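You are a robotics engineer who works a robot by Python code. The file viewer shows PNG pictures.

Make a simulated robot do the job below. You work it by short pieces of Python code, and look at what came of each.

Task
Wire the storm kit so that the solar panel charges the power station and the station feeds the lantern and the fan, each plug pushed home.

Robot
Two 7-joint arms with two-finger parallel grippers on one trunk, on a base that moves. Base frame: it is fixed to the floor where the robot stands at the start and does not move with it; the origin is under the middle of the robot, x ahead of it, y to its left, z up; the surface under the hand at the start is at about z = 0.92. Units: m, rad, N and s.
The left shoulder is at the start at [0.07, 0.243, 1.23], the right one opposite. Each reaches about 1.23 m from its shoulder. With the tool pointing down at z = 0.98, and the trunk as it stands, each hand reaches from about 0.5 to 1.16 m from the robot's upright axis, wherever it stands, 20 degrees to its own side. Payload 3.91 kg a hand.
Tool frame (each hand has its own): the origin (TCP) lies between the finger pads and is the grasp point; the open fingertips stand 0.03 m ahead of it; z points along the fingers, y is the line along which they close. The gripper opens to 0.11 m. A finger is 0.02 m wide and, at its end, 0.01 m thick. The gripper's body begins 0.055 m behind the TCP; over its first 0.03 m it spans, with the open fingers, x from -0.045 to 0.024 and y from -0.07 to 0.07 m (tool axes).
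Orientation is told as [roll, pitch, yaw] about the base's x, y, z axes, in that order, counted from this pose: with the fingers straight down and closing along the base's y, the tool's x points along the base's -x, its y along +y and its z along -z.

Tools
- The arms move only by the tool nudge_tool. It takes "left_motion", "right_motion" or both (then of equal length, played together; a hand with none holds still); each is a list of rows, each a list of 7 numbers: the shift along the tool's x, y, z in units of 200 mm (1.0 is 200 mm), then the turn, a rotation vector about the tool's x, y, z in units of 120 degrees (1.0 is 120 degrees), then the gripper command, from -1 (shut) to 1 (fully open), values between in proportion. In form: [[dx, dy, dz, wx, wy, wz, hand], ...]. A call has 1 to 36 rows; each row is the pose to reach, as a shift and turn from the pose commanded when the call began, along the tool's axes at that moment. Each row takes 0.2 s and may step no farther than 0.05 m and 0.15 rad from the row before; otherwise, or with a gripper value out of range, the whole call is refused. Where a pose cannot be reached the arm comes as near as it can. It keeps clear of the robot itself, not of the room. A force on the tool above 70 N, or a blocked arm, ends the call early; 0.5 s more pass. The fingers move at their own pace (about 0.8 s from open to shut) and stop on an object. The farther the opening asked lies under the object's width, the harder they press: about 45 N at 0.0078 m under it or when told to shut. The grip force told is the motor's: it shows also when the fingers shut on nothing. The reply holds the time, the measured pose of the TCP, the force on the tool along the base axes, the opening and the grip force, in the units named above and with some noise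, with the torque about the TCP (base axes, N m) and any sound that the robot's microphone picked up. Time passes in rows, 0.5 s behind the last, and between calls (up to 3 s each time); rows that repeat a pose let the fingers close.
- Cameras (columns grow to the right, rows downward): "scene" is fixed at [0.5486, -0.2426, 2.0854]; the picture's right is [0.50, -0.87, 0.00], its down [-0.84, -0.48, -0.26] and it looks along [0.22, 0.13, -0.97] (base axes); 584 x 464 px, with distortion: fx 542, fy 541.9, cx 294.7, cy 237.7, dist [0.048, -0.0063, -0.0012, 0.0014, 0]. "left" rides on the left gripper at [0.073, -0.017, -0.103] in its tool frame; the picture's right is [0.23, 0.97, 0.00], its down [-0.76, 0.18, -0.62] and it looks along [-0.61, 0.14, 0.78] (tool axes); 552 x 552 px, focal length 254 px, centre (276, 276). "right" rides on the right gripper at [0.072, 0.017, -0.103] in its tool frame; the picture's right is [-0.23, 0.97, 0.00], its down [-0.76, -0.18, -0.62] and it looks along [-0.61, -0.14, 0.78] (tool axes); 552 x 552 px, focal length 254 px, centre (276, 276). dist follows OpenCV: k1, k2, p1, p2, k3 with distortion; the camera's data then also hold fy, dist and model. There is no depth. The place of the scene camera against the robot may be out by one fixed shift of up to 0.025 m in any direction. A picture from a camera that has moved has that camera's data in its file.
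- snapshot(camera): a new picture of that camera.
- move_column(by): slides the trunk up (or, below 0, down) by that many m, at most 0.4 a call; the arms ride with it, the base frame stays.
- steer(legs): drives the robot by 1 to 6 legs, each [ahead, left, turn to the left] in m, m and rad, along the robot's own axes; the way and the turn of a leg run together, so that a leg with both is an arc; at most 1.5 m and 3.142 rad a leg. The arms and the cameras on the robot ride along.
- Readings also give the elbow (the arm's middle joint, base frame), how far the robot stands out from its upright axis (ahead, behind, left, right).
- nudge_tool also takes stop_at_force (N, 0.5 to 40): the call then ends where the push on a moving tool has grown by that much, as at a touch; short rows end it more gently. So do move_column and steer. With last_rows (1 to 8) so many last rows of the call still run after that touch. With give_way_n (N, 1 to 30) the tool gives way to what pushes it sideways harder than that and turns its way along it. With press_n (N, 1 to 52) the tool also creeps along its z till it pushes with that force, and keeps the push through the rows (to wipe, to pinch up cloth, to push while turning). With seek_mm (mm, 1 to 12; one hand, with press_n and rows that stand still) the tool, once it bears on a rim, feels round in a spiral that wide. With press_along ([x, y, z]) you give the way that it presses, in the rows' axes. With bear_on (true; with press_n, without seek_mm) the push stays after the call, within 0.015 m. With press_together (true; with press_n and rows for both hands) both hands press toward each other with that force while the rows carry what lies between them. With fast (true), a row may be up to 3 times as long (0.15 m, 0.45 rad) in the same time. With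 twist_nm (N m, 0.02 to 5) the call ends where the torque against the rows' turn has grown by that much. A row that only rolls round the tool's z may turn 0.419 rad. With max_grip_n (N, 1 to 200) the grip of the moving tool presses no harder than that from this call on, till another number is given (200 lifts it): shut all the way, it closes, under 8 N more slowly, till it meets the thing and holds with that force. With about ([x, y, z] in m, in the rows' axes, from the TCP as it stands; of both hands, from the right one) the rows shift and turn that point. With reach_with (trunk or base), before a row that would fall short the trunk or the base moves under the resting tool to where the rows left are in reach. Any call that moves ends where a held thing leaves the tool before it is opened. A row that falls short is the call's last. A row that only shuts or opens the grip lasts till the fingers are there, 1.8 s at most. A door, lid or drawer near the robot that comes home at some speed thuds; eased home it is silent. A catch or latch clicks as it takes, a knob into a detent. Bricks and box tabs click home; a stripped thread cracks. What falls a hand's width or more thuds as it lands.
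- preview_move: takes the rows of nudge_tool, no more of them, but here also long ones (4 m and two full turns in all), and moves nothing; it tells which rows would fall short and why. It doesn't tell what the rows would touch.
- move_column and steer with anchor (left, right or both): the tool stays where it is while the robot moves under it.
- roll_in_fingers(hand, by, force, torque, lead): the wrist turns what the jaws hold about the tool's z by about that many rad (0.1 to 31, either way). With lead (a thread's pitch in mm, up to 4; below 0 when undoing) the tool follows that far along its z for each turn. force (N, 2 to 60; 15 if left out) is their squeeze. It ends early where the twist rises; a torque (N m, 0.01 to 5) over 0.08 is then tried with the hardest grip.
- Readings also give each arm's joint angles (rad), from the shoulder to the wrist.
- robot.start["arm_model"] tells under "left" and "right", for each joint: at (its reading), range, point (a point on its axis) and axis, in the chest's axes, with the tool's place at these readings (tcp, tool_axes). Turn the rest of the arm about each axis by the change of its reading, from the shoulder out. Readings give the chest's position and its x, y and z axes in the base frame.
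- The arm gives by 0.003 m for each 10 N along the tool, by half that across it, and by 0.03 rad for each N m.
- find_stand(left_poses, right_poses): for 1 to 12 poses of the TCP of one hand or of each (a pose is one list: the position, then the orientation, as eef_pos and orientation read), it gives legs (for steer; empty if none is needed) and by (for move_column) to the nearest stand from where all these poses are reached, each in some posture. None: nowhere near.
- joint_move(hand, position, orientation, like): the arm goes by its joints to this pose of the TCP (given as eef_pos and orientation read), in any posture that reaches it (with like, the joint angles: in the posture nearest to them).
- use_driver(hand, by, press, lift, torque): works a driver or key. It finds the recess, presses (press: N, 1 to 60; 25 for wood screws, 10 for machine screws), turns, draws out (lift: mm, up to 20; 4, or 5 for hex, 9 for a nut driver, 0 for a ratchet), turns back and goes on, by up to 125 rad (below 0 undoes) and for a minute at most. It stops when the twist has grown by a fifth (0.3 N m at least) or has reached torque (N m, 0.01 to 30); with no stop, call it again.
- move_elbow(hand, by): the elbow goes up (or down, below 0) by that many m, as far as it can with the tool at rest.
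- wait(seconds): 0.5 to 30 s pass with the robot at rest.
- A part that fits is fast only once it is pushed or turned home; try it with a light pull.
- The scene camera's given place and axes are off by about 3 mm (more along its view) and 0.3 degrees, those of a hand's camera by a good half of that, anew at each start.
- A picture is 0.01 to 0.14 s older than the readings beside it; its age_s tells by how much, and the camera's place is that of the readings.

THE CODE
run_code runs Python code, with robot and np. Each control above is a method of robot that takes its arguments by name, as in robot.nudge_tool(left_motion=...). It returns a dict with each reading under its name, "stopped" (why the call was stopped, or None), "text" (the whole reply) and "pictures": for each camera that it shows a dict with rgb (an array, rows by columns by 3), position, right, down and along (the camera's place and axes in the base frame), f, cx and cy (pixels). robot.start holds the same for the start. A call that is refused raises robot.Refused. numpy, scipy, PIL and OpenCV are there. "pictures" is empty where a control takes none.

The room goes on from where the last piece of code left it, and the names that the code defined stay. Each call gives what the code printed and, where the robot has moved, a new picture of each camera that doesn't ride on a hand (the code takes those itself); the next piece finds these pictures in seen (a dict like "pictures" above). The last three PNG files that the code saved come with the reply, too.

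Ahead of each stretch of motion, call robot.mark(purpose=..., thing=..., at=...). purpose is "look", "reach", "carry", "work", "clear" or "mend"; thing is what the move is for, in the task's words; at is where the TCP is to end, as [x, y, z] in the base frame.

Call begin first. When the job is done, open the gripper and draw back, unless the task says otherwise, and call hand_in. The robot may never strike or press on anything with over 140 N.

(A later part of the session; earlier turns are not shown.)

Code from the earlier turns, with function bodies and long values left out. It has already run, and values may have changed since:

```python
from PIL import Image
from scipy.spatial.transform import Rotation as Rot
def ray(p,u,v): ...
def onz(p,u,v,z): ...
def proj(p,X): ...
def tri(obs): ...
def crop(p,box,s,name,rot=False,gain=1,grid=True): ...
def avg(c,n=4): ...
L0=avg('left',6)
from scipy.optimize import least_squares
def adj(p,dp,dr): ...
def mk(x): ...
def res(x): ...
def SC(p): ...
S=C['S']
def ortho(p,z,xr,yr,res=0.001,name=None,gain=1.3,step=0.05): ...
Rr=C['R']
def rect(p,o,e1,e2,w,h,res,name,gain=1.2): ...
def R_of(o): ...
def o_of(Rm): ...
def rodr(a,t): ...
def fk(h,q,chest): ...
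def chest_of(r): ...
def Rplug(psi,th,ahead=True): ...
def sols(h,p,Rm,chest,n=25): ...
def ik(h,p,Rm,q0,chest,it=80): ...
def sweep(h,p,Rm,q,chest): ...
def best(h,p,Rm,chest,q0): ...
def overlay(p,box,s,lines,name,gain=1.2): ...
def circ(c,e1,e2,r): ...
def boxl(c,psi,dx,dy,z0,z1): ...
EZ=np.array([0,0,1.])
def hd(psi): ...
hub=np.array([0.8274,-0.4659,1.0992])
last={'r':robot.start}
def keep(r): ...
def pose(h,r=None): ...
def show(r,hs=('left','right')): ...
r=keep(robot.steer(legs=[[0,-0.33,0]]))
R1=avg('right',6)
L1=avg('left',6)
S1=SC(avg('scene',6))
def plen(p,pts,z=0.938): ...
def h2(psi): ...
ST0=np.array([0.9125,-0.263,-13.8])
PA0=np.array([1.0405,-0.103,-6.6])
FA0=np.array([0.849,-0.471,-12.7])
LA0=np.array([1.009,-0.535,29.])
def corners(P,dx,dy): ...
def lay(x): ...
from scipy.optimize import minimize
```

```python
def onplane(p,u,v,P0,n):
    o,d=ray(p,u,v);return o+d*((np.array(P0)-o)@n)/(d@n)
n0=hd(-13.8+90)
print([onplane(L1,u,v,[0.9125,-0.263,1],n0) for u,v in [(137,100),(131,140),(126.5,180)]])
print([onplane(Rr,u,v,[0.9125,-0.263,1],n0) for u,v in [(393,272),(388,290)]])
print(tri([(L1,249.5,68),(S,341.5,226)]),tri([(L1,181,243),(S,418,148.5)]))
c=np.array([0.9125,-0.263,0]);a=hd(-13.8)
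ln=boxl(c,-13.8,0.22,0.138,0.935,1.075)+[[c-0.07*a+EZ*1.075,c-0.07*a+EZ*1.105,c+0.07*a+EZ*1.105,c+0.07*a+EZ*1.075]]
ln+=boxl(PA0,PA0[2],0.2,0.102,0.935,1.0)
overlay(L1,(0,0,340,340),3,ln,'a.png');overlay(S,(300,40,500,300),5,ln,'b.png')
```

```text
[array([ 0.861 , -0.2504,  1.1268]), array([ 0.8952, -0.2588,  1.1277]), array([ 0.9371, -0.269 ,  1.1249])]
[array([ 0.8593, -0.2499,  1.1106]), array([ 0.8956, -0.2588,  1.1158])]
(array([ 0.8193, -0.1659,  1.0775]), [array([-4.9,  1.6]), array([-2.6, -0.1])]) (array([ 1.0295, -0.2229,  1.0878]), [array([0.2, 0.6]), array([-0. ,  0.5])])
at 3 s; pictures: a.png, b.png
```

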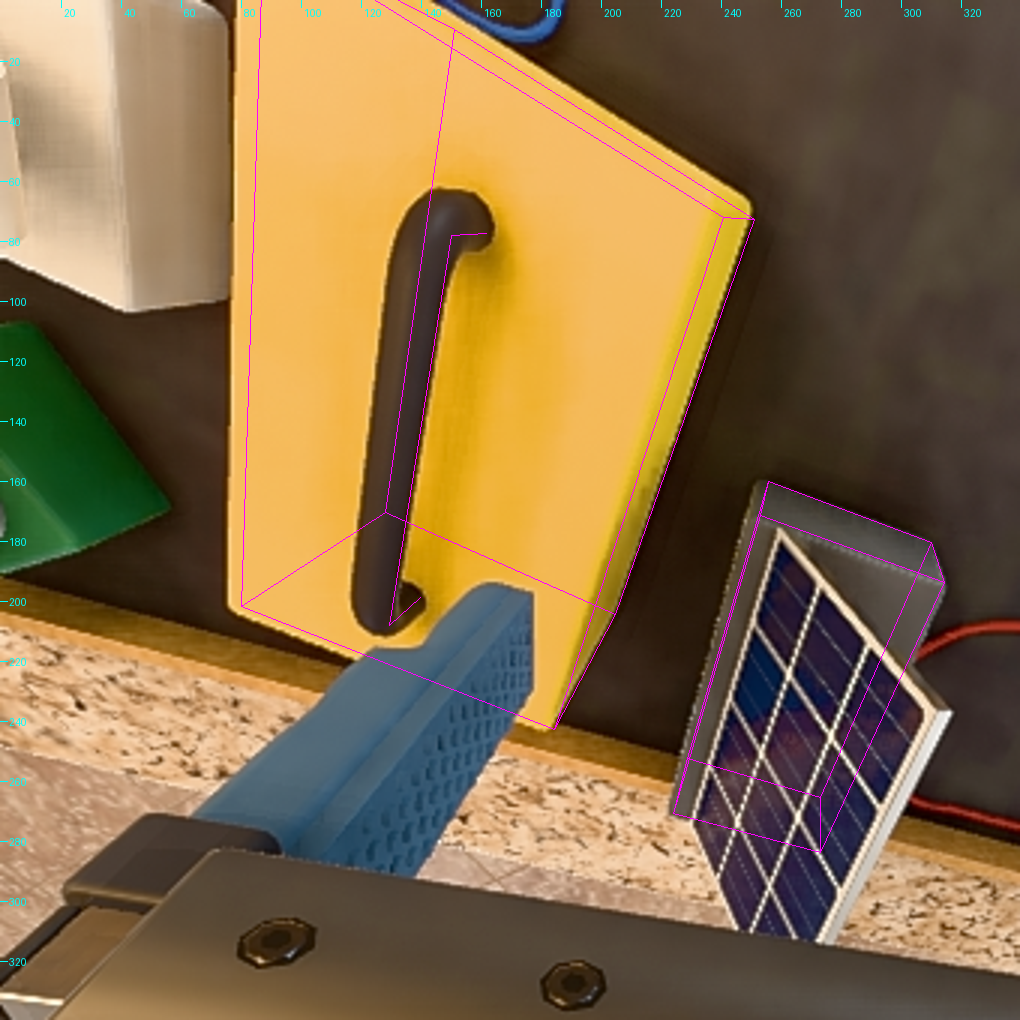

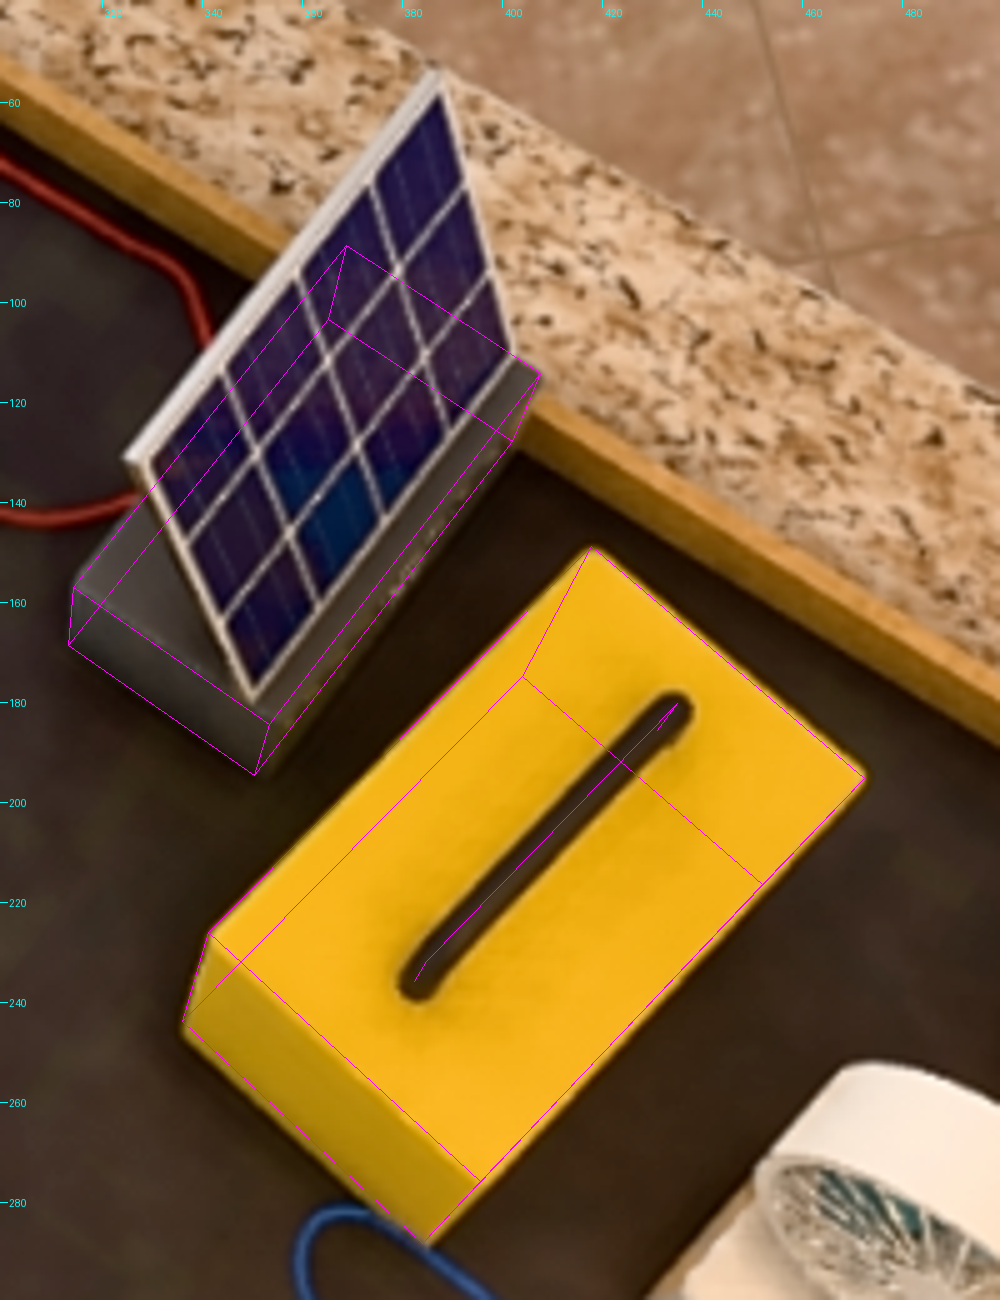

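```python
from scipy.interpolate import CubicSpline,PchipInterpolator
from scipy.spatial.transform import Slerp
def gcmd(w): return float(np.clip(w/0.055-1,-1,1))
G={'left':1.0,'right':1.0}
def meas(h,n=4):
    rs=[robot.snapshot(camera=h) for i in range(n)]
    if h+'_eef_pos' not in rs[0]: return pose(h)
    keep(rs[-1])
    return np.mean([r[h+'_eef_pos'] for r in rs],0),Rot.from_matrix([R_of(r[h+'_orientation']) for r in rs]).mean().as_matrix()
def path(p0,R0,g0,wps,v=0.04,w=0.12,n=None,ease=True):
    # wps: list of (p,R,g); smooth path through them -> list of (p,R,g)
    Ps=[p0];Rs=[R0];Gs=[g0]
    for p,Rm,g in wps:
        Ps.append(Ps[-1] if p is None else np.array(p,float));Rs.append(Rs[-1] if Rm is None else Rm);Gs.append(Gs[-1] if g is None else g)
    d=[max(np.linalg.norm(Ps[i+1]-Ps[i])/v,Rot.from_matrix(Rs[i].T@Rs[i+1]).magnitude()/w,1e-3) for i in range(len(wps))]
    t=np.r_[0,np.cumsum(d)];fp=PchipInterpolator(t,np.array(Ps));fr=Slerp(t,Rot.from_matrix(Rs))
    N=n or max(1,int(np.ceil(t[-1]+(1.5 if ease else 0))))
    while True:
        u=np.arange(1,N+1)/N
        if ease and N>3:
            vv=np.minimum(np.minimum(np.arange(1,N+1),np.arange(N,0,-1)),2.5);u=np.cumsum(vv)/vv.sum()
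        tt=np.clip(u*t[-1],0,t[-1]);PP=fp(tt);RR=fr(tt).as_matrix();GG=np.interp(tt,t,Gs)
        dp=np.linalg.norm(np.diff(np.r_[[p0],PP],axis=0),axis=1).max()
        Rl=np.r_[[R0],RR];dr=max(Rot.from_matrix(Rl[i].T@Rl[i+1]).magnitude() for i in range(N))
        if dp<0.049 and dr<0.147: break
        N+=1
    return list(zip(PP,RR,GG))
def rows_of(p0,R0,pl):
    return [[float(x) for x in np.r_[R0.T@(p-p0)/0.2,Rot.from_matrix(R0.T@Rm).as_rotvec()/np.radians(120),g]] for p,Rm,g in pl]
def go(h,wps,v=0.04,w=0.12,preview=False,n=None,ease=True,start=None,hold=0,**kw):
    p0,R0=start or meas(h);pl=path(p0,R0,G[h],wps,v,w,n,ease);pl+=[pl[-1]]*hold
    if preview:
        idx=np.unique(np.linspace(0,len(pl)-1,min(36,len(pl))).round().astype(int))
        print(len(pl),'rows;',robot.preview_move(**{h+'_motion':rows_of(p0,R0,[pl[i] for i in idx])})['text'][:700]);return pl
    while pl:
        seg,pl=pl[:36],pl[36:]
        r=keep(robot.nudge_tool(**{h+'_motion':rows_of(p0,R0,seg)},**kw));G[h]=float(seg[-1][2]);p0,R0=seg[-1][:2]
        if r['stopped']: break
    return r
def rel(h,d=(0,0,0),rv=(0,0,0),g=None,n=None,v=0.02,hold=0,**kw):
    # base-frame shift / turn from the commanded pose
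    p0,R0=pose(h)
    return go(h,[(p0+np.array(d,float),Rot.from_rotvec(rv).as_matrix()@R0,g)],v=v,n=n,start=(p0,R0),hold=hold,**kw)
def grip(h,g,n=1,**kw):
    G[h]=g;return keep(robot.nudge_tool(**{h+'_motion':[[0,0,0,0,0,0,g]]*n},**kw))
def Ryaw(y): return R_of([0,0,np.radians(y)])
r=robot.snapshot(camera='left');print([k for k in r])
robot.mark(purpose='reach',thing='power station',at=[0.910,-0.263,1.123])
r=keep(robot.move_column(by=0.15,anchor='both'));show(r);print(r['chest position'])
pl=go('left',[((0.908,-0.255,1.20),Ryaw(-13.8),gcmd(0.06)),((0.910,-0.263,1.165),None,None)],preview=True)
```

```text
['stopped', 'text', 'taken', 'pictures']
t 6.0 stopped: None
  left [ 0.8861 -0.1191  1.2928] [0.2 0.  0.2] F [0.7, -0.9, 1.4] T [0.01, -0.01, -0.02] w 0.11 gf 0.0 
     q [1.588, 0.67, -1.386, 1.499, -1.578, 1.765, -2.313] el [0.514, 0.2175, 1.3945]
  right [ 0.6217 -0.7363  1.3513] [0.1 0.1 0.2] F [0.1, 0.3, 0.2] T [-0.03, 0.04, -0.02] w 0.1098 gf 0.0 
     q [-0.34, 2.166, 0.403, 2.096, -1.082, 1.295, -2.463] el [0.212, -1.0161, 1.6656]
[0.0128, -0.335, 1.3783]
7 rows; every row is in reach
at 6 s; pictures: scene
```

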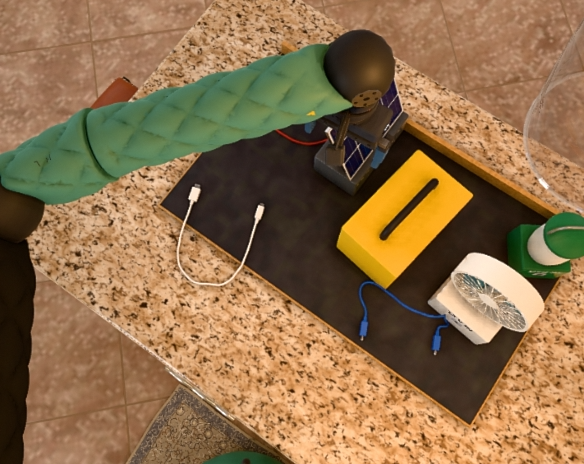

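```python
def camR(p): 
    M=np.stack([p['right'],p['down'],p['along']],1);U,_,Vt=np.linalg.svd(M);return U@Vt
MOUNT={}
for h in ('left','right'):
    ps=[robot.snapshot(camera=h)['pictures'][h] for i in range(3)]
    print([q['position'] for q in ps],[q['along'] for q in ps])
    p0,R0=pose(h);print(R0.T@(ps[0]['position']-p0),R0.T@camR(ps[0]))
r=go('left',[((0.908,-0.255,1.20),Ryaw(-13.8),gcmd(0.06)),((0.910,-0.263,1.17),None,None)],start=pose('left'));show(r,['left'])
L2=avg('left',3)
c=np.array([0.910,-0.263,0])
ln=boxl(c,-13.8,0.22,0.14,0.935,1.085)+[[c-0.07*a+EZ*1.085,c-0.07*a+EZ*1.12,c+0.07*a+EZ*1.12,c+0.07*a+EZ*1.085]]
overlay(L2,(0,0,552,400),2,ln,'a.png')
```

```text
[array([ 0.8145, -0.1367,  1.3971]), array([ 0.8145, -0.1367,  1.3971]), array([ 0.8145, -0.1367,  1.3971])] [array([ 0.606 ,  0.1441, -0.7823]), array([ 0.606 ,  0.1441, -0.7823]), array([ 0.606 ,  0.1441, -0.7823])]
[ 0.0717 -0.0171 -0.1044] [[ 0.2263 -0.7622 -0.6064]
 [ 0.974   0.1779  0.1399]
 [ 0.0013 -0.6224  0.7827]]
[array([ 0.5495, -0.7189,  1.4562]), array([ 0.5495, -0.7189,  1.4562]), array([ 0.5495, -0.7189,  1.4562])] [array([ 0.6064, -0.1381, -0.783 ]), array([ 0.6064, -0.1381, -0.783 ]), array([ 0.6064, -0.1381, -0.783 ])]
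[ 0.0723  0.0178 -0.1047] [[-0.2274 -0.7611 -0.6074]
 [ 0.9738 -0.1781 -0.1413]
 [-0.0006 -0.6237  0.7817]]
t 8.4 stopped: None
  left [ 0.911  -0.2631  1.1734] [  0.    0.1 -13.7] F [0.1, 0.1, 0.0] T [0.01, -0.02, 0.03] w 0.06 gf 0.0 
     q [1.484, 0.459, -1.445, 1.396, -1.669, 1.635, -2.454] el [0.5671, 0.1175, 1.3384]
  | left joints allow a turn about the tool's z of: [0.524, -5.585]
at 8 s; pictures: scene, a.png
```

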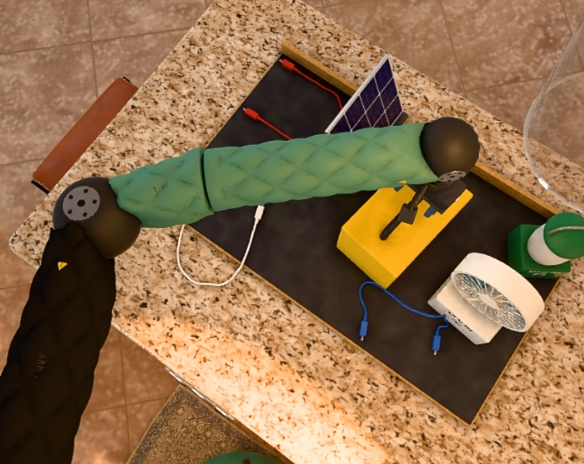

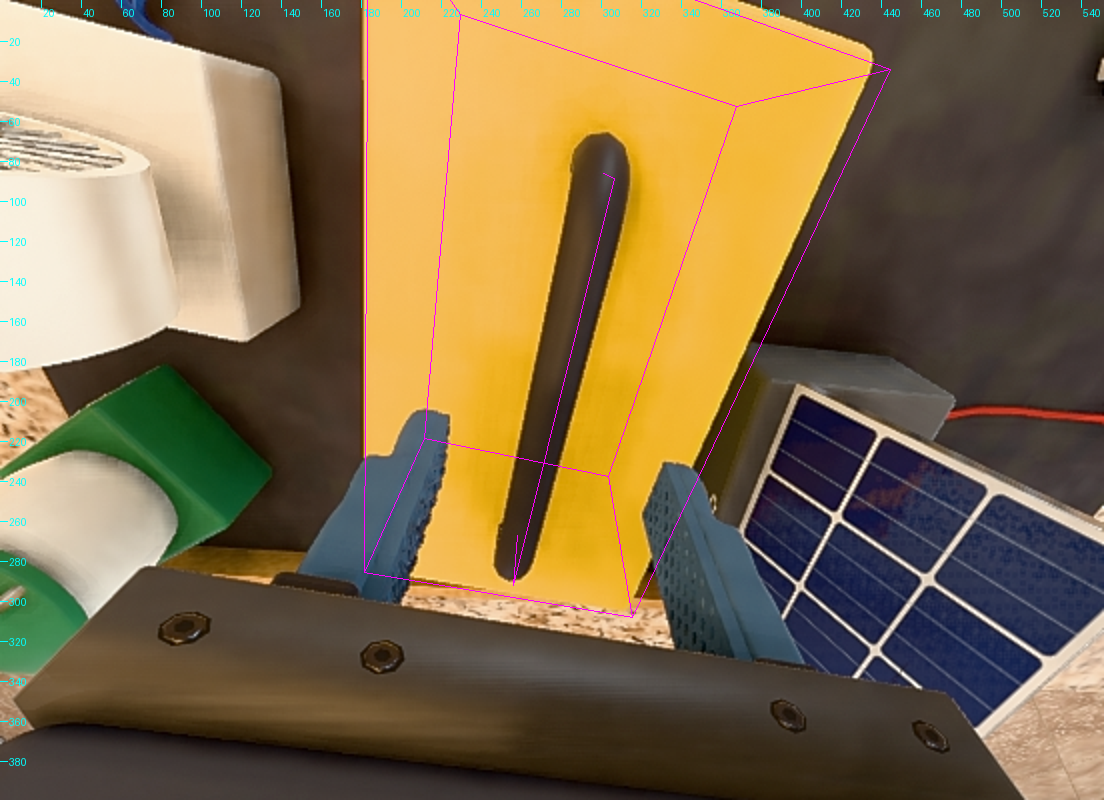

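```python
print({k:{kk:vv for kk,vv in v.items() if kk!='rgb'} for k,v in r['pictures'].items()})
PAIRS={'left':[],'right':[]}
def keep(r):
    last['r']=r
    for h in PAIRS:
        if h in r['pictures']:
            p0,R0=pose(h,r);p=r['pictures'][h];PAIRS[h].append((R0.T@(p['position']-p0),R0.T@camR(p)))
    return r
keep(r)
r=go('left',[((0.9095,-0.265,1.123),Ryaw(-13.8),gcmd(0.04))],start=pose('left'),v=0.025);show(r,['left'])
r=grip('left',-1);show(r,['left'])
```

```text
{}
t 9.7 stopped: None
  left [ 0.9093 -0.2636  1.1234] [ -0.3   0.1 -13.8] F [-0.5, -0.6, 0.5] T [0.04, -0.01, 0.02] w 0.0401 gf 0.1 
     q [1.436, 0.457, -1.466, 1.391, -1.7, 1.583, -2.456] el [0.5659, 0.1159, 1.3181]
  | left joints allow a turn about the tool's z of: [0.524, -5.585]
t 10.3 stopped: None
  left [ 0.9077 -0.2655  1.1233] [ -0.2   0.1 -13.7] F [0.1, -1.4, -0.9] T [-0.01, -0.02, 0.08] w 0.016 gf 45.3 
     q [1.435, 0.457, -1.466, 1.393, -1.7, 1.583, -2.454] el [0.5659, 0.1159, 1.3181]
  | left joints allow a turn about the tool's z of: [0.524, -5.585]
at 10 s; pictures: scene
```

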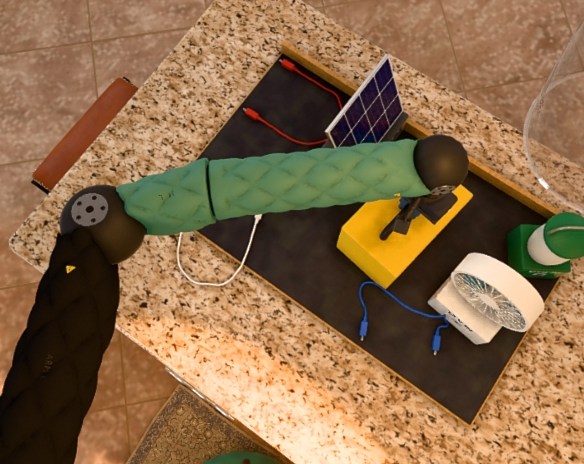

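```python
def keep(r,pair=True):
    last['r']=r
    for h in PAIRS:
        p=robot.snapshot(camera=h)['pictures'][h];last[h]=p
        p0,R0=pose(h,r);PAIRS[h].append((R0.T@(p['position']-p0),R0.T@camR(p)))
    return r
keep(r)
robot.mark(purpose='carry',thing='power station',at=[0.936,-0.282,1.123])
r=rel('left',(0,0,0.013),n=3);show(r,['left'])
print(last['left']['position'],PAIRS['left'])
```

```text
t 11.2 stopped: None
  left [ 0.9077 -0.2655  1.1233] [ -0.2   0.4 -13.4] F [2.0, -6.1, -25.8] T [-0.07, -0.1, 0.13] w 0.016 gf 44.4 
     q [1.438, 0.463, -1.466, 1.405, -1.698, 1.587, -2.445] el [0.5636, 0.1192, 1.3174]
  | left joints allow a turn about the tool's z of: [0.524, -5.585]
[ 0.8344 -0.2636  1.2265] [(array([ 0.0719, -0.0155, -0.1026]), array([[ 0.23  , -0.7623, -0.605 ],
       [ 0.9732,  0.1807,  0.1422],
       [ 0.001 , -0.6215,  0.7834]])), (array([ 0.0725, -0.0156, -0.1026]), array([[ 0.2262, -0.7592, -0.6103],
       [ 0.9741,  0.1758,  0.1425],
       [-0.0009, -0.6267,  0.7792]]))]
at 11 s; pictures: scene
```

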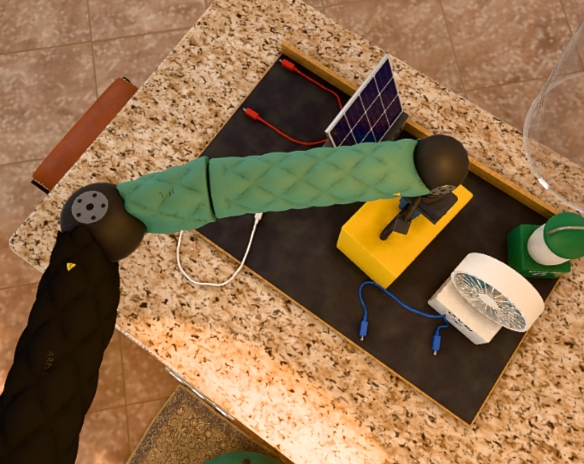

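```python
r=rel('left',(0,0,0.007),n=2,hold=2);show(r,['left'])
print(last['left']['position'])
```

```text
t 12.2 stopped: None
  left [ 0.9077 -0.2631  1.1255] [ -0.2   0.4 -13.8] F [3.6, -3.2, -35.2] T [-0.02, -0.07, -0.03] w 0.016 gf 45.0 
     q [1.443, 0.464, -1.466, 1.41, -1.695, 1.593, -2.443] el [0.5653, 0.1206, 1.3191]
  | left joints allow a turn about the tool's z of: [0.524, -5.585]
[ 0.8349 -0.2628  1.2305]
at 12 s; pictures: scene
```

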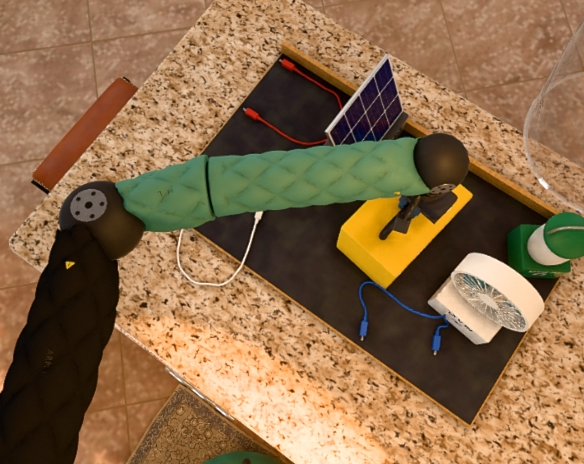

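```python
Lb=last['left']
p0,R0=pose('left')
r=go('left',[(p0+[0.002,-0.001,0.005],Rot.from_rotvec([0,0,np.radians(-1.5)]).as_matrix()@R0,None),(p0+[0.027,-0.017,0.005],Rot.from_rotvec([0,0,np.radians(-20)]).as_matrix()@R0,None)],start=(p0,R0),v=0.005,w=0.045,stop_at_force=18);show(r,['left'])
print(last['left']['position'])
Image.fromarray(np.hstack([Lb['rgb'],last['left']['rgb']])).save('a.png')
```

```text
t 13.9 stopped: stopped in row 6 (left hand): the force on the tool changed by as much as was asked; the commanded pose now lies on the row's line, as far along as the tool got
  left [ 0.9171 -0.2641  1.1429] [  0.2   0.1 -21. ] F [0.1, -0.2, 0.0] T [-0.01, -0.01, -0.01] w 0.0326 gf 0.1 
     q [1.461, 0.447, -1.466, 1.37, -1.688, 1.604, -2.595] el [0.5708, 0.1092, 1.3298]
  | left joints allow a turn about the tool's z of: [0.349, -5.76]
  | stopped in row 6 (left hand): the force on the tool changed by as much as was asked; the commanded pose now lies on the row's line, as far along as the tool got
[ 0.8456 -0.2491  1.247 ]
at 14 s; pictures: scene, a.png
```

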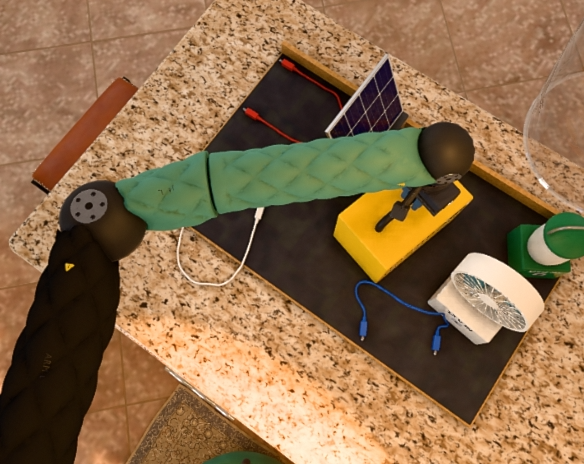

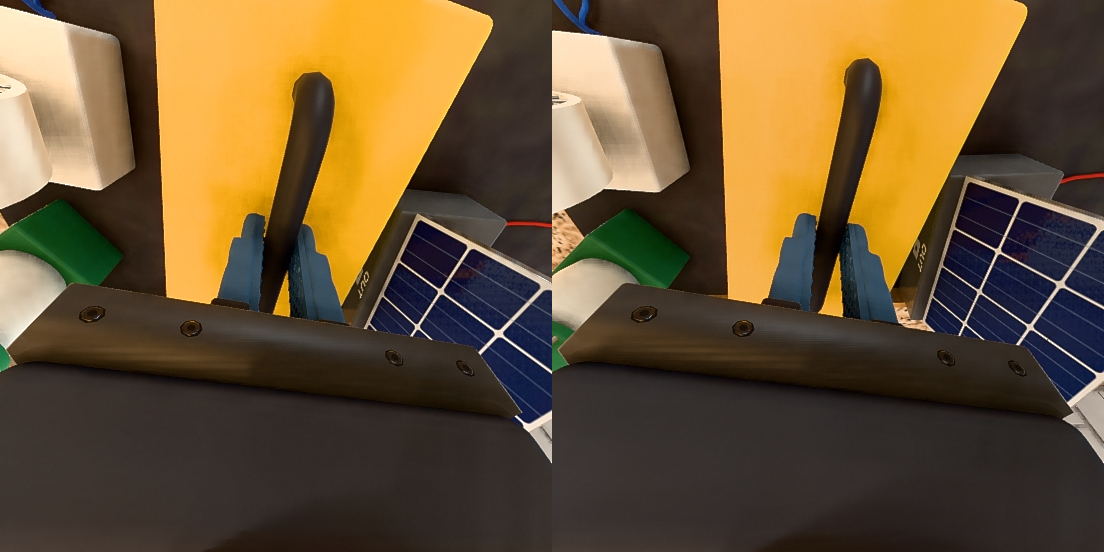

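```python
print(last['left']['age_s'],last['r']['text'])
p=robot.snapshot(camera='left')['pictures']['left'];print(p['position'],p['age_s'])
A=np.hstack([Lb['rgb'][150:350,180:380],last['left']['rgb'][150:350,180:380],p['rgb'][150:350,180:380]])
Image.fromarray(A).resize((1500,500),Image.BICUBIC).save('a.png')
S2=SC(avg('scene',3))
ln=boxl([0.910,-0.263],-13.8,0.22,0.14,0.935,1.085)
overlay(S2,(300,100,500,320),5,ln,'b.png')
```

```text
0.017 clock: 13.9
left_eef_pos: [0.9171, -0.2641, 1.1429]
left_orientation: [0.004, 0.001, -0.367]
left_force: [0.1, -0.2, 0.0]
left_ft_torque: [-0.01, -0.01, -0.01]
left_gripper_width: 0.0326
left_finger_force: 0.1
left_joint angles: [1.461, 0.447, -1.466, 1.37, -1.688, 1.604, -2.595]
left_elbow: [0.5708, 0.1092, 1.3298]
right_eef_pos: [0.6222, -0.7369, 1.3517]
right_orientation: [0.001, 0.002, 0.002]
right_force: [-0.5, 0.7, 0.5]
right_ft_torque: [0.04, -0.04, -0.02]
right_gripper_width: 0.1098
right_finger_force: 0.1
right_joint angles: [-0.344, 2.169, 0.407, 2.096, -1.08, 1.295, -2.459]
right_elbow: [0.2077, -1.0126, 1.665]
left joints allow a turn about the tool's z of: [0.349, -5.76]
trunk travel left (down, up): [-0.825, 0.115]
robot x, y, heading: [-0.0036, -0.3347, -0.0]
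stands out: [0.975, 0.27, 0.527, 0.786]
chest position: [0.0137, -0.3369, 1.3792]
chest axes: [[1.0, 0.002, -0.0097], [-0.002, 1.0, 0.0028], [0.0097, -0.0028, 0.9999]]
stopped in row 6 (left hand): the force on the tool changed by as much as was asked; the commanded pose now lies on the row's line, as far along as the tool got
[ 0.8456 -0.2491  1.247 ] 0.017
at 14 s; pictures: a.png, b.png
```

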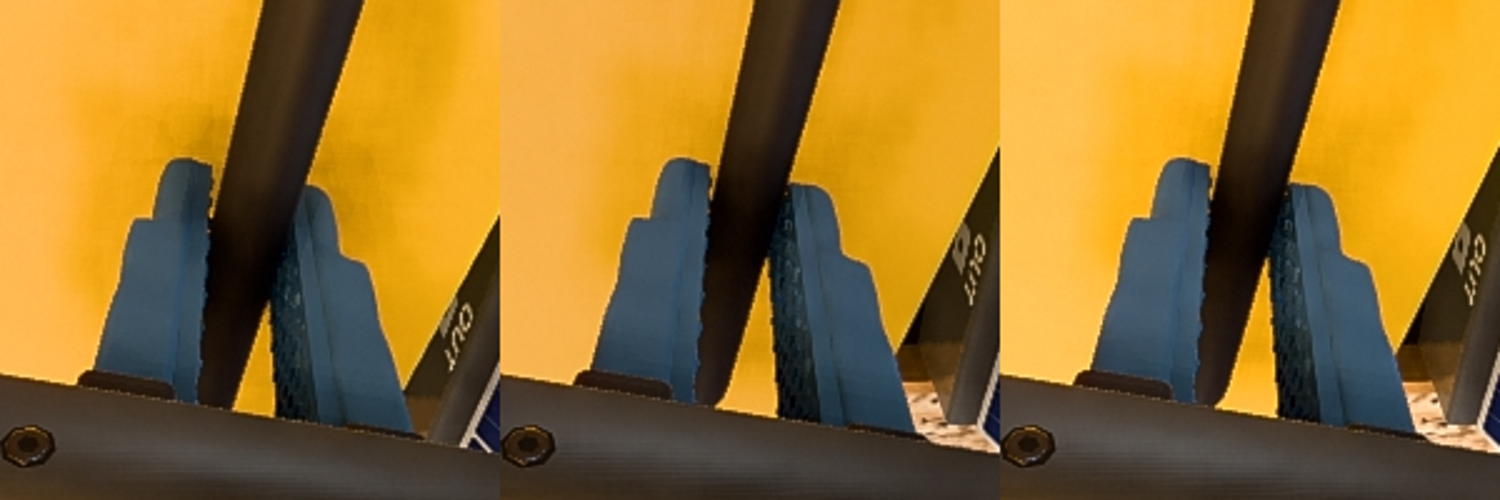

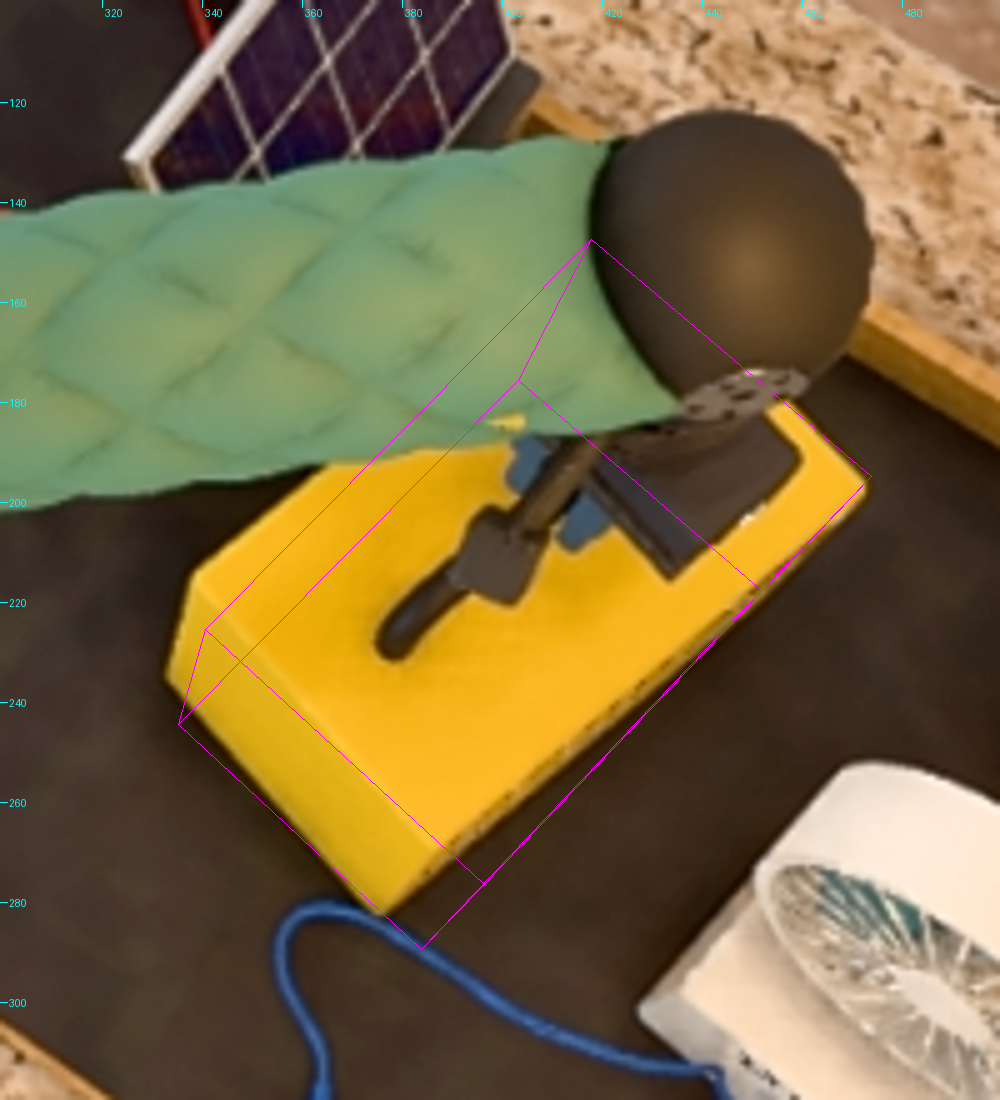

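```python
r=keep(robot.wait(seconds=0.5));show(r,['left']);print(G)
S2=SC(avg('scene',3))
q=[onz(S2,*u,1.085) for u in [(337.7,214.5),(387,269.5),(473,197.5)]];print(q)
def fitbox(pts,dx,dy,ij,P0):
    def f(x):
        return np.concatenate([x[:2]+i*h2(x[2])*dx/2+j*h2(x[2]+90)*dy/2-p[:2] for (i,j),p in zip(ij,pts)])
    s=least_squares(f,P0);return s.x,np.round(s.fun,4)
print(fitbox(q,0.218,0.137,[(-1,1),(-1,-1),(1,-1)],ST0))
q0=[onz(S,*u,1.085) for u in [(341.5,226),(395,276.5),(472.5,194.5)]]
print(fitbox(q0,0.218,0.137,[(-1,1),(-1,-1),(1,-1)],ST0))
```

```text
t 14.5 stopped: None
  left [ 0.9204 -0.2592  1.1434] [  0.7   0.1 -20.5] F [9.7, 11.8, 0.7] T [0.16, -0.13, 0.25] w 0.0158 gf 45.2 
     q [1.464, 0.45, -1.468, 1.372, -1.695, 1.606, -2.587] el [0.57, 0.1124, 1.3304]
{'left': -1.0, 'right': 1.0}
[array([ 0.8357, -0.1536,  1.085 ]), array([ 0.7891, -0.2838,  1.085 ]), array([ 0.9945, -0.3582,  1.085 ])]
(array([  0.915 ,  -0.2561, -19.9434]), array([ 0.0003, -0.001 ,  0.0001,  0.0005, -0.0004,  0.0005]))
(array([  0.9087,  -0.2625, -13.7287]), array([-0.0005,  0.0008,  0.0016, -0.0006, -0.0011, -0.0001]))
at 15 s; pictures: scene
```

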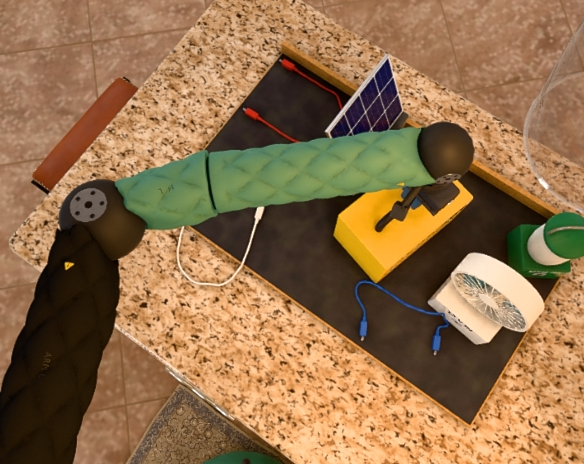

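```python
for h in PAIRS:
    print(h,np.mean([a for a,b in PAIRS[h]],0),np.median([a for a,b in PAIRS[h]],0),len(PAIRS[h]))
ST0=np.array([0.9087,-0.2625,-13.7])
robot.mark(purpose='mend',thing='power station',at=[0.9155,-0.258,1.122])
r=grip('left',gcmd(0.034))
r=go('left',[((0.9155,-0.258,1.122),Ryaw(-19.9),None)],start=pose('left'),v=0.015)
r=grip('left',-1);show(r,['left'])
```

```text
left [ 0.0722 -0.0153 -0.1035] [ 0.0722 -0.0156 -0.104 ] 5
right [ 0.0715  0.0173 -0.1031] [ 0.0714  0.0169 -0.1033] 5
t 18.7 stopped: None
  left [ 0.9142 -0.2583  1.1225] [  0.7  -0.1 -20. ] F [7.1, 15.6, 0.8] T [0.27, -0.09, -0.02] w 0.016 gf 44.6 
     q [1.443, 0.456, -1.477, 1.382, -1.707, 1.585, -2.573] el [0.5655, 0.1153, 1.3202]
  | left joints allow a turn about the tool's z of: [0.349, -5.76]
at 19 s; pictures: scene
```

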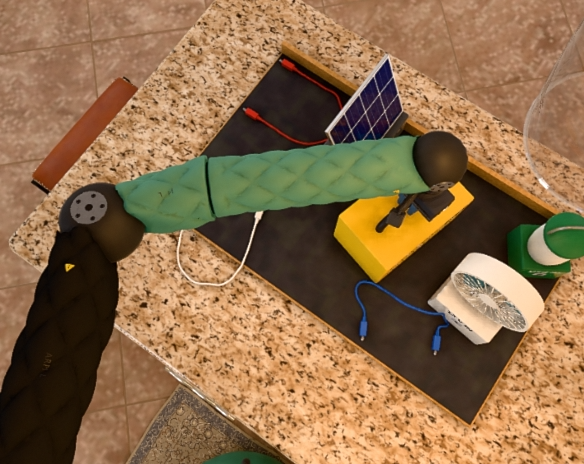

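```python
robot.mark(purpose='carry',thing='power station',at=[0.936,-0.281,1.122])
p0,R0=pose('left');Rz=lambda d:Rot.from_rotvec([0,0,np.radians(d)]).as_matrix()
r=go('left',[(p0+[0.002,0.005,0.023],None,None),(p0+[0.023,-0.0185,0.023],Rz(-13.8)@R0,None)],start=(p0,R0),v=0.007,w=0.05);show(r,['left'])
print(last['left']['position'])
if not r['stopped'] and r['left_finger_force']>30:
    r=rel('left',(0,0,-0.022),v=0.007);show(r,['left'])
S2=SC(avg('scene',3))
ln=boxl([0.936,-0.2795],-33.7,0.218,0.137,0.935,1.085)
overlay(S2,(300,100,500,320),5,ln,'b.png')
```

```text
t 20.1 stopped: stopped in row 5 (left hand): the force on the tool passed its limit at 84 N (the readings are from after the stop); the commanded pose is now the measured one
  left [ 0.9137 -0.2582  1.1246] [  0.2   0.1 -20.1] F [13.6, 0.9, -7.2] T [-0.13, 0.05, -0.07] w 0.0155 gf 45.1 
     q [1.443, 0.463, -1.471, 1.391, -1.698, 1.587, -2.573] el [0.5672, 0.1192, 1.3192]
  | left joints allow a turn about the tool's z of: [0.349, -5.585]
  | stops so far: 1, the hardest at 84 N
  | stopped in row 5 (left hand): the force on the tool passed its limit at 84 N (the readings are from after the stop); the commanded pose is now the measured one
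[ 0.8403 -0.2495  1.2288]
at 20 s; hardest force stop 84 N; pictures: scene, b.png
```

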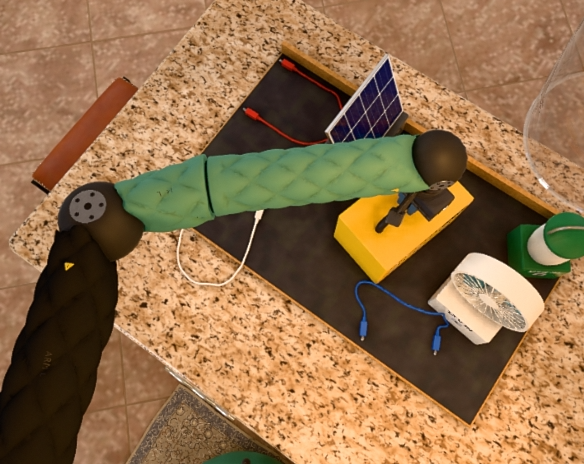

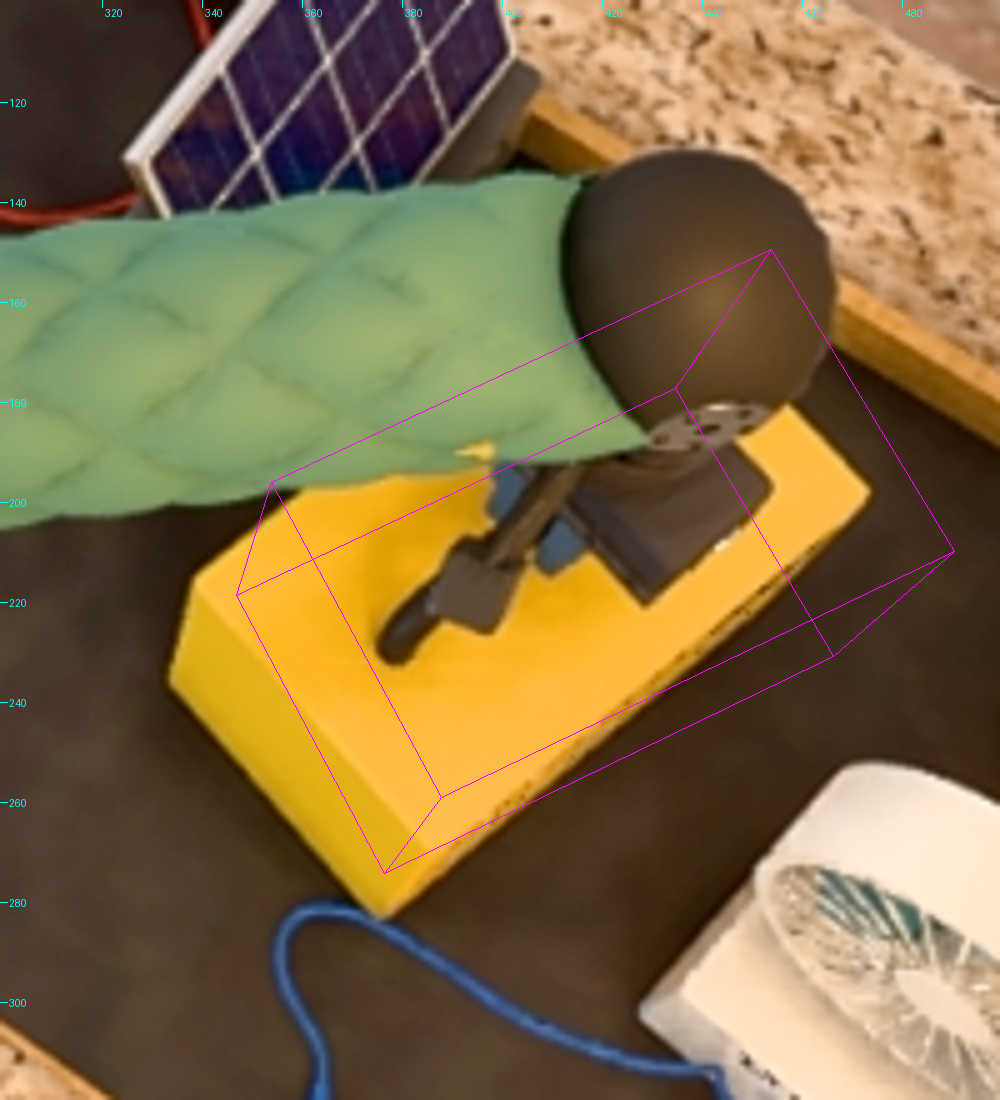

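```python
ST=np.array([0.916,-0.2565,-20.0])
def tool_cam(h):
    t=np.median([a for a,b in PAIRS[h]],0);Rm=Rot.from_matrix([b for a,b in PAIRS[h]]).mean().as_matrix()
    return dict(position=t,right=Rm[:,0],down=Rm[:,1],along=Rm[:,2],f=254.,cx=276.,cy=276.)
tc=tool_cam('left')
print([onplane(tc,u,v,[0.024,0,0],np.array([1.,0,0])) for u,v in [(75,283),(468,345),(8,350),(520,411)]])
print([onplane(tc,u,v,[0,0,0.03],np.array([0,0,1.])) for u,v in [(177,197),(372,240)]])
def sim(h,pl,q=None,chest=None):
    q=np.array(last['r'][h+'_joint angles'] if q is None else q,float);chest=chest or chest_of(last['r']);out=[]
    for p,Rm,g in pl:
        q,e,pts=ik(h,p,Rm,q,chest,30);out.append((q.copy(),e,pts[3].copy(),p,Rm,g))
    return out
def obst():
    return {'station':(ST,0.22,0.14,0.935,1.085),'handle':(ST,0.16,0.016,1.085,1.13),'fanbase':(FA,0.11,0.13,FAZ,FAZ+0.065),'fanhead':(FA,0.046,0.156,FAZ+0.065,FAZ+0.241),
      'lanbase':(LA,0.09,0.09,0.935,1.0),'lantop':(LA,0.08,0.08,1.0,1.14),'panbase':(PA,0.2,0.102,0.935,1.0),
      'pan1':(np.r_[PA[:2]+h2(PA[2]+90)*-0.015,PA[2]],0.2,0.04,1.0,1.085),'pan2':(np.r_[PA[:2]+h2(PA[2]+90)*0.015,PA[2]],0.2,0.04,1.085,1.165),
      'mat':(np.array([0.9,-0.21,-4.7]),0.47,0.79,0.9,0.935)}
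def boxd(X,b):
    P,dx,dy,z0,z1=b;d=X[:,:2]-P[:2]
    q=np.stack([abs(d@h2(P[2]))-dx/2,abs(d@h2(P[2]+90))-dy/2,abs(X[:,2]-(z0+z1)/2)-(z1-z0)/2],1)
    return np.linalg.norm(np.maximum(q,0),axis=1)+np.minimum(q.max(1),0)
def parts(h,p,Rm,el,g):
    sy=-1 if h=='left' else 1;w=(g+1)*0.055/2
    body=np.array([[x,y,z] for x in (-0.045,-0.01,0.024) for y in np.linspace(-0.062,0.062,7) for z in (-0.055,-0.07,-0.085)])
    palm=np.array([[x,y,z] for x in (-0.045,0,0.035) for y in np.linspace(-0.045,0.045,5) for z in (-0.1,-0.12,-0.14)])
    wr=p+Rm@[0,0,-0.19]
    return {'body':(p+body@Rm.T,0),'palm':(p+palm@Rm.T,0),'cam':((p+Rm@[0.08,sy*0.017,-0.112])[None],0.022),'wrist':(wr[None],0.057),
      'fore':(wr+(el-wr)*np.linspace(0,1,20)[:,None],0.048),'fing':(p+np.array([[x,s*(w+0.011),z] for x in(-.01,.01) for s in(-1,1) for z in(0.027,0,-0.03)])@Rm.T,0)}
def check(h,out,skip=(),lim=0.03):
    res={}
    for i,(q,e,el,p,Rm,g) in enumerate(out):
        for n,(X,rad) in parts(h,p,Rm,el,g).items():
            for k,b in obst().items():
                if k in skip: continue
                d=boxd(X,b).min()-rad
                if d<res.get((n,k),(lim,))[0]: res[(n,k)]=(round(d,3),i)
    print('rows',len(out),'max ik err %.4f'%max(o[1] for o in out),'end q',np.round(out[-1][0],2),'elbow',np.round(out[-1][2],2),'close:',res)
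FA=FA0.copy();FAZ=0.935;LA=LA0.copy();PA=PA0.copy()
robot.mark(purpose='clear',thing='power station',at=[0.85,-0.21,1.22])
r=grip('left',gcmd(0.04))
pl=go('left',[((0.912,-0.257,1.175),None,None),((0.85,-0.21,1.22),Rplug(-162,30),None)],start=pose('left'),preview=True);check('left',sim('left',pl))
```

```text
[array([ 0.024 , -0.0537, -0.0584]), array([ 0.024 ,  0.0529, -0.058 ]), array([ 0.024 , -0.0541, -0.0769]), array([ 0.024 ,  0.0546, -0.0766])]
[array([ 0.0091, -0.0568,  0.03  ]), array([0.0086, 0.0581, 0.03  ])]
10 rows; every row is in reach
rows 10 max ik err 0.0000 end q [ 1.45  0.5  -1.36  1.3  -1.22  1.91 -1.94] elbow [0.56 0.14 1.33] close: {('fing', 'handle'): (np.float64(0.021), 0)}
at 22 s; pictures: scene
```

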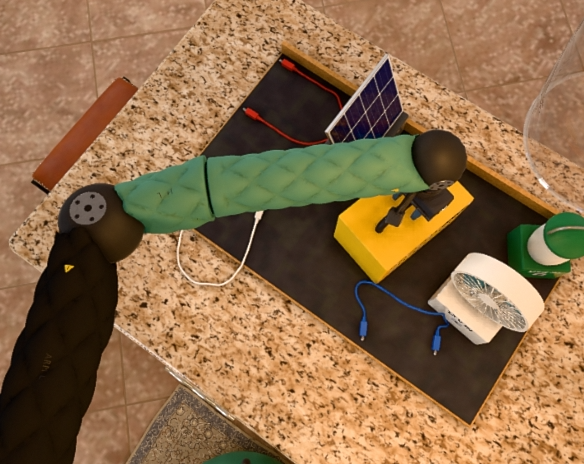

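```python
r=go('left',[((0.912,-0.257,1.175),None,None),((0.85,-0.21,1.22),Rplug(-162,27),None)],start=pose('left'));show(r,['left'])
ch=chest_of(r);q0=np.array(r['right_joint angles'])
o=best('right',(0.849,-0.471,1.26),Ryaw(-102.7),ch,[1.5,0.7,-2,1.3,-1.5,1.5,0])
for q,e in o[::2]: print(np.round(q,2),np.round(e,2))
qT=min(o,key=lambda a:abs(a[1][2]-1.45))[0]
for t in np.linspace(0,1,9):
    p,Rm,pts,_=fk('right',q0+(qT-q0)*t,ch);print(np.round(p,2),np.round(Rm[:,2],2),np.round(pts[3],2))
S2=SC(avg('scene',3))
ln=boxl(ST,ST[2],0.218,0.137,0.935,1.085)+[circ(hub,hd(77.3),EZ,0.078)]
overlay(S2,(300,100,584,380),4,ln,'b.png')
```

```text
t 25.1 stopped: None
  left [ 0.847  -0.2111  1.2222] [ 0.4 26.9 18.1] F [-0.3, 0.1, 1.0] T [0.03, -0.03, 0.03] w 0.0395 gf 0.1 
     q [1.55, 0.541, -1.496, 1.372, -1.173, 1.813, -1.937] el [0.5484, 0.1594, 1.3717]
  | left joints allow a turn about the tool's z of: [1.047, -5.411]
  | stops so far: 1, the hardest at 84 N
[ 1.29  0.53 -1.02  1.58 -1.83  1.97 -0.42] [ 0.54 -0.82  1.27]
[ 1.42  0.58 -1.21  1.58 -1.7   1.84 -0.4 ] [ 0.54 -0.84  1.32]
[ 1.55  0.61 -1.41  1.58 -1.58  1.72 -0.39] [ 0.54 -0.86  1.38]
[ 1.7   0.62 -1.62  1.58 -1.47  1.59 -0.39] [ 0.53 -0.86  1.43]
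[ 1.83  0.6  -1.82  1.58 -1.35  1.47 -0.41] [ 0.53 -0.85  1.49]
[ 1.9   0.58 -1.92  1.58 -1.29  1.41 -0.43] [ 0.52 -0.84  1.52]
[ 2.03  0.53 -2.12  1.58 -1.17  1.29 -0.47] [ 0.51 -0.82  1.57]
[ 2.14  0.46 -2.3   1.58 -1.02  1.17 -0.53] [ 0.51 -0.79  1.63]
[ 2.23  0.37 -2.47  1.58 -0.86  1.07 -0.62] [ 0.5  -0.75  1.67]
[ 0.61 -0.73  1.36] [ 0.01 -0.   -1.  ] [ 0.21 -1.01  1.67]
[ 0.6  -0.85  1.35] [ 0.07  0.11 -0.99] [ 0.13 -1.07  1.59]
[ 0.59 -0.92  1.31] [ 0.11  0.24 -0.96] [ 0.09 -1.11  1.49]
[ 0.61 -0.92  1.24] [ 0.11  0.38 -0.92] [ 0.11 -1.12  1.39]
[ 0.66 -0.86  1.18] [ 0.07  0.48 -0.88] [ 0.17 -1.1   1.31]
[ 0.72 -0.77  1.16] [-0.01  0.51 -0.86] [ 0.27 -1.07  1.27]
[ 0.78 -0.65  1.17] [-0.08  0.44 -0.9 ] [ 0.38 -1.01  1.29]
[ 0.82 -0.55  1.21] [-0.09  0.26 -0.96] [ 0.47 -0.94  1.36]
[ 0.85 -0.47  1.26] [-0.  0. -1.] [ 0.53 -0.86  1.46]
at 25 s; pictures: scene, b.png
```

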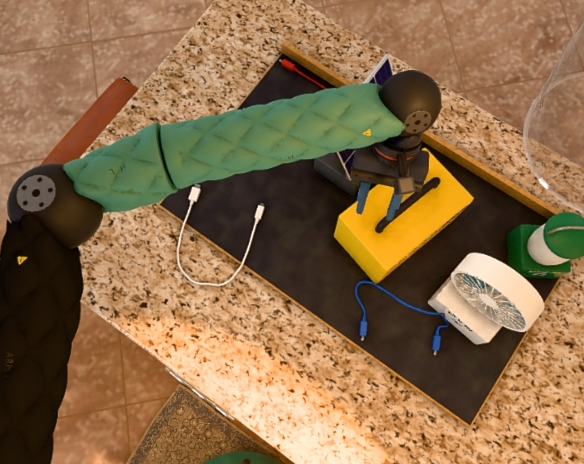

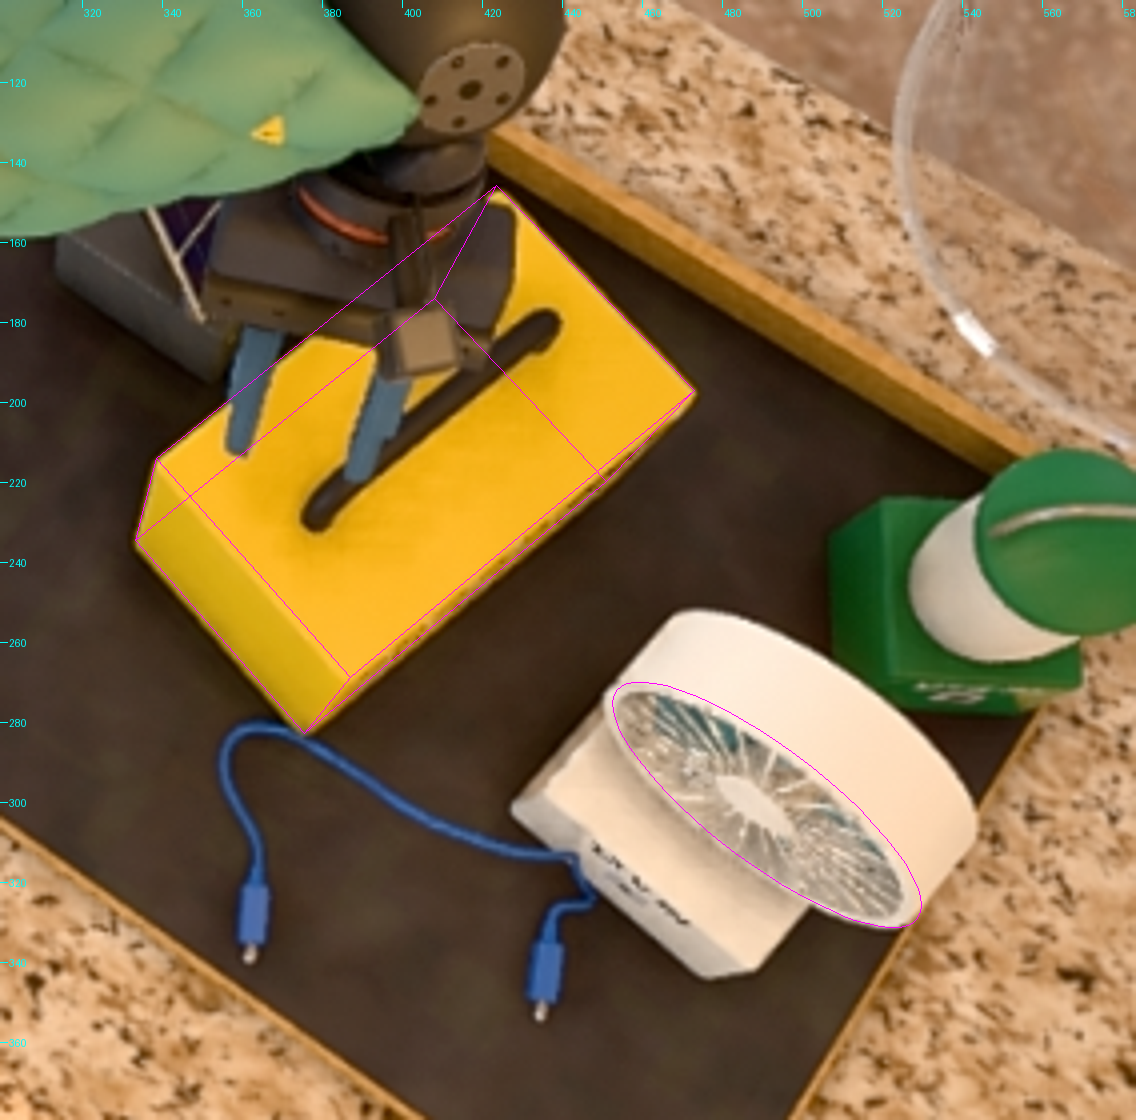

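```python
pl=go('right',[((0.83,-0.49,1.27),Ryaw(-102.7),gcmd(0.085)),((0.849,-0.471,1.165),None,None)],start=pose('right'),preview=True)
```

```text
20 rows; right hand would fall short: row 18, 19, 20 (row 18: joint 1, 2 at its end (1 is at the shoulder); short by 0.024 m and 0.0 rad; another posture of the arm reaches the last pose; with reach_with the robot looks for a place from which the rows are in reach)
at 25 s; pictures: scene
```

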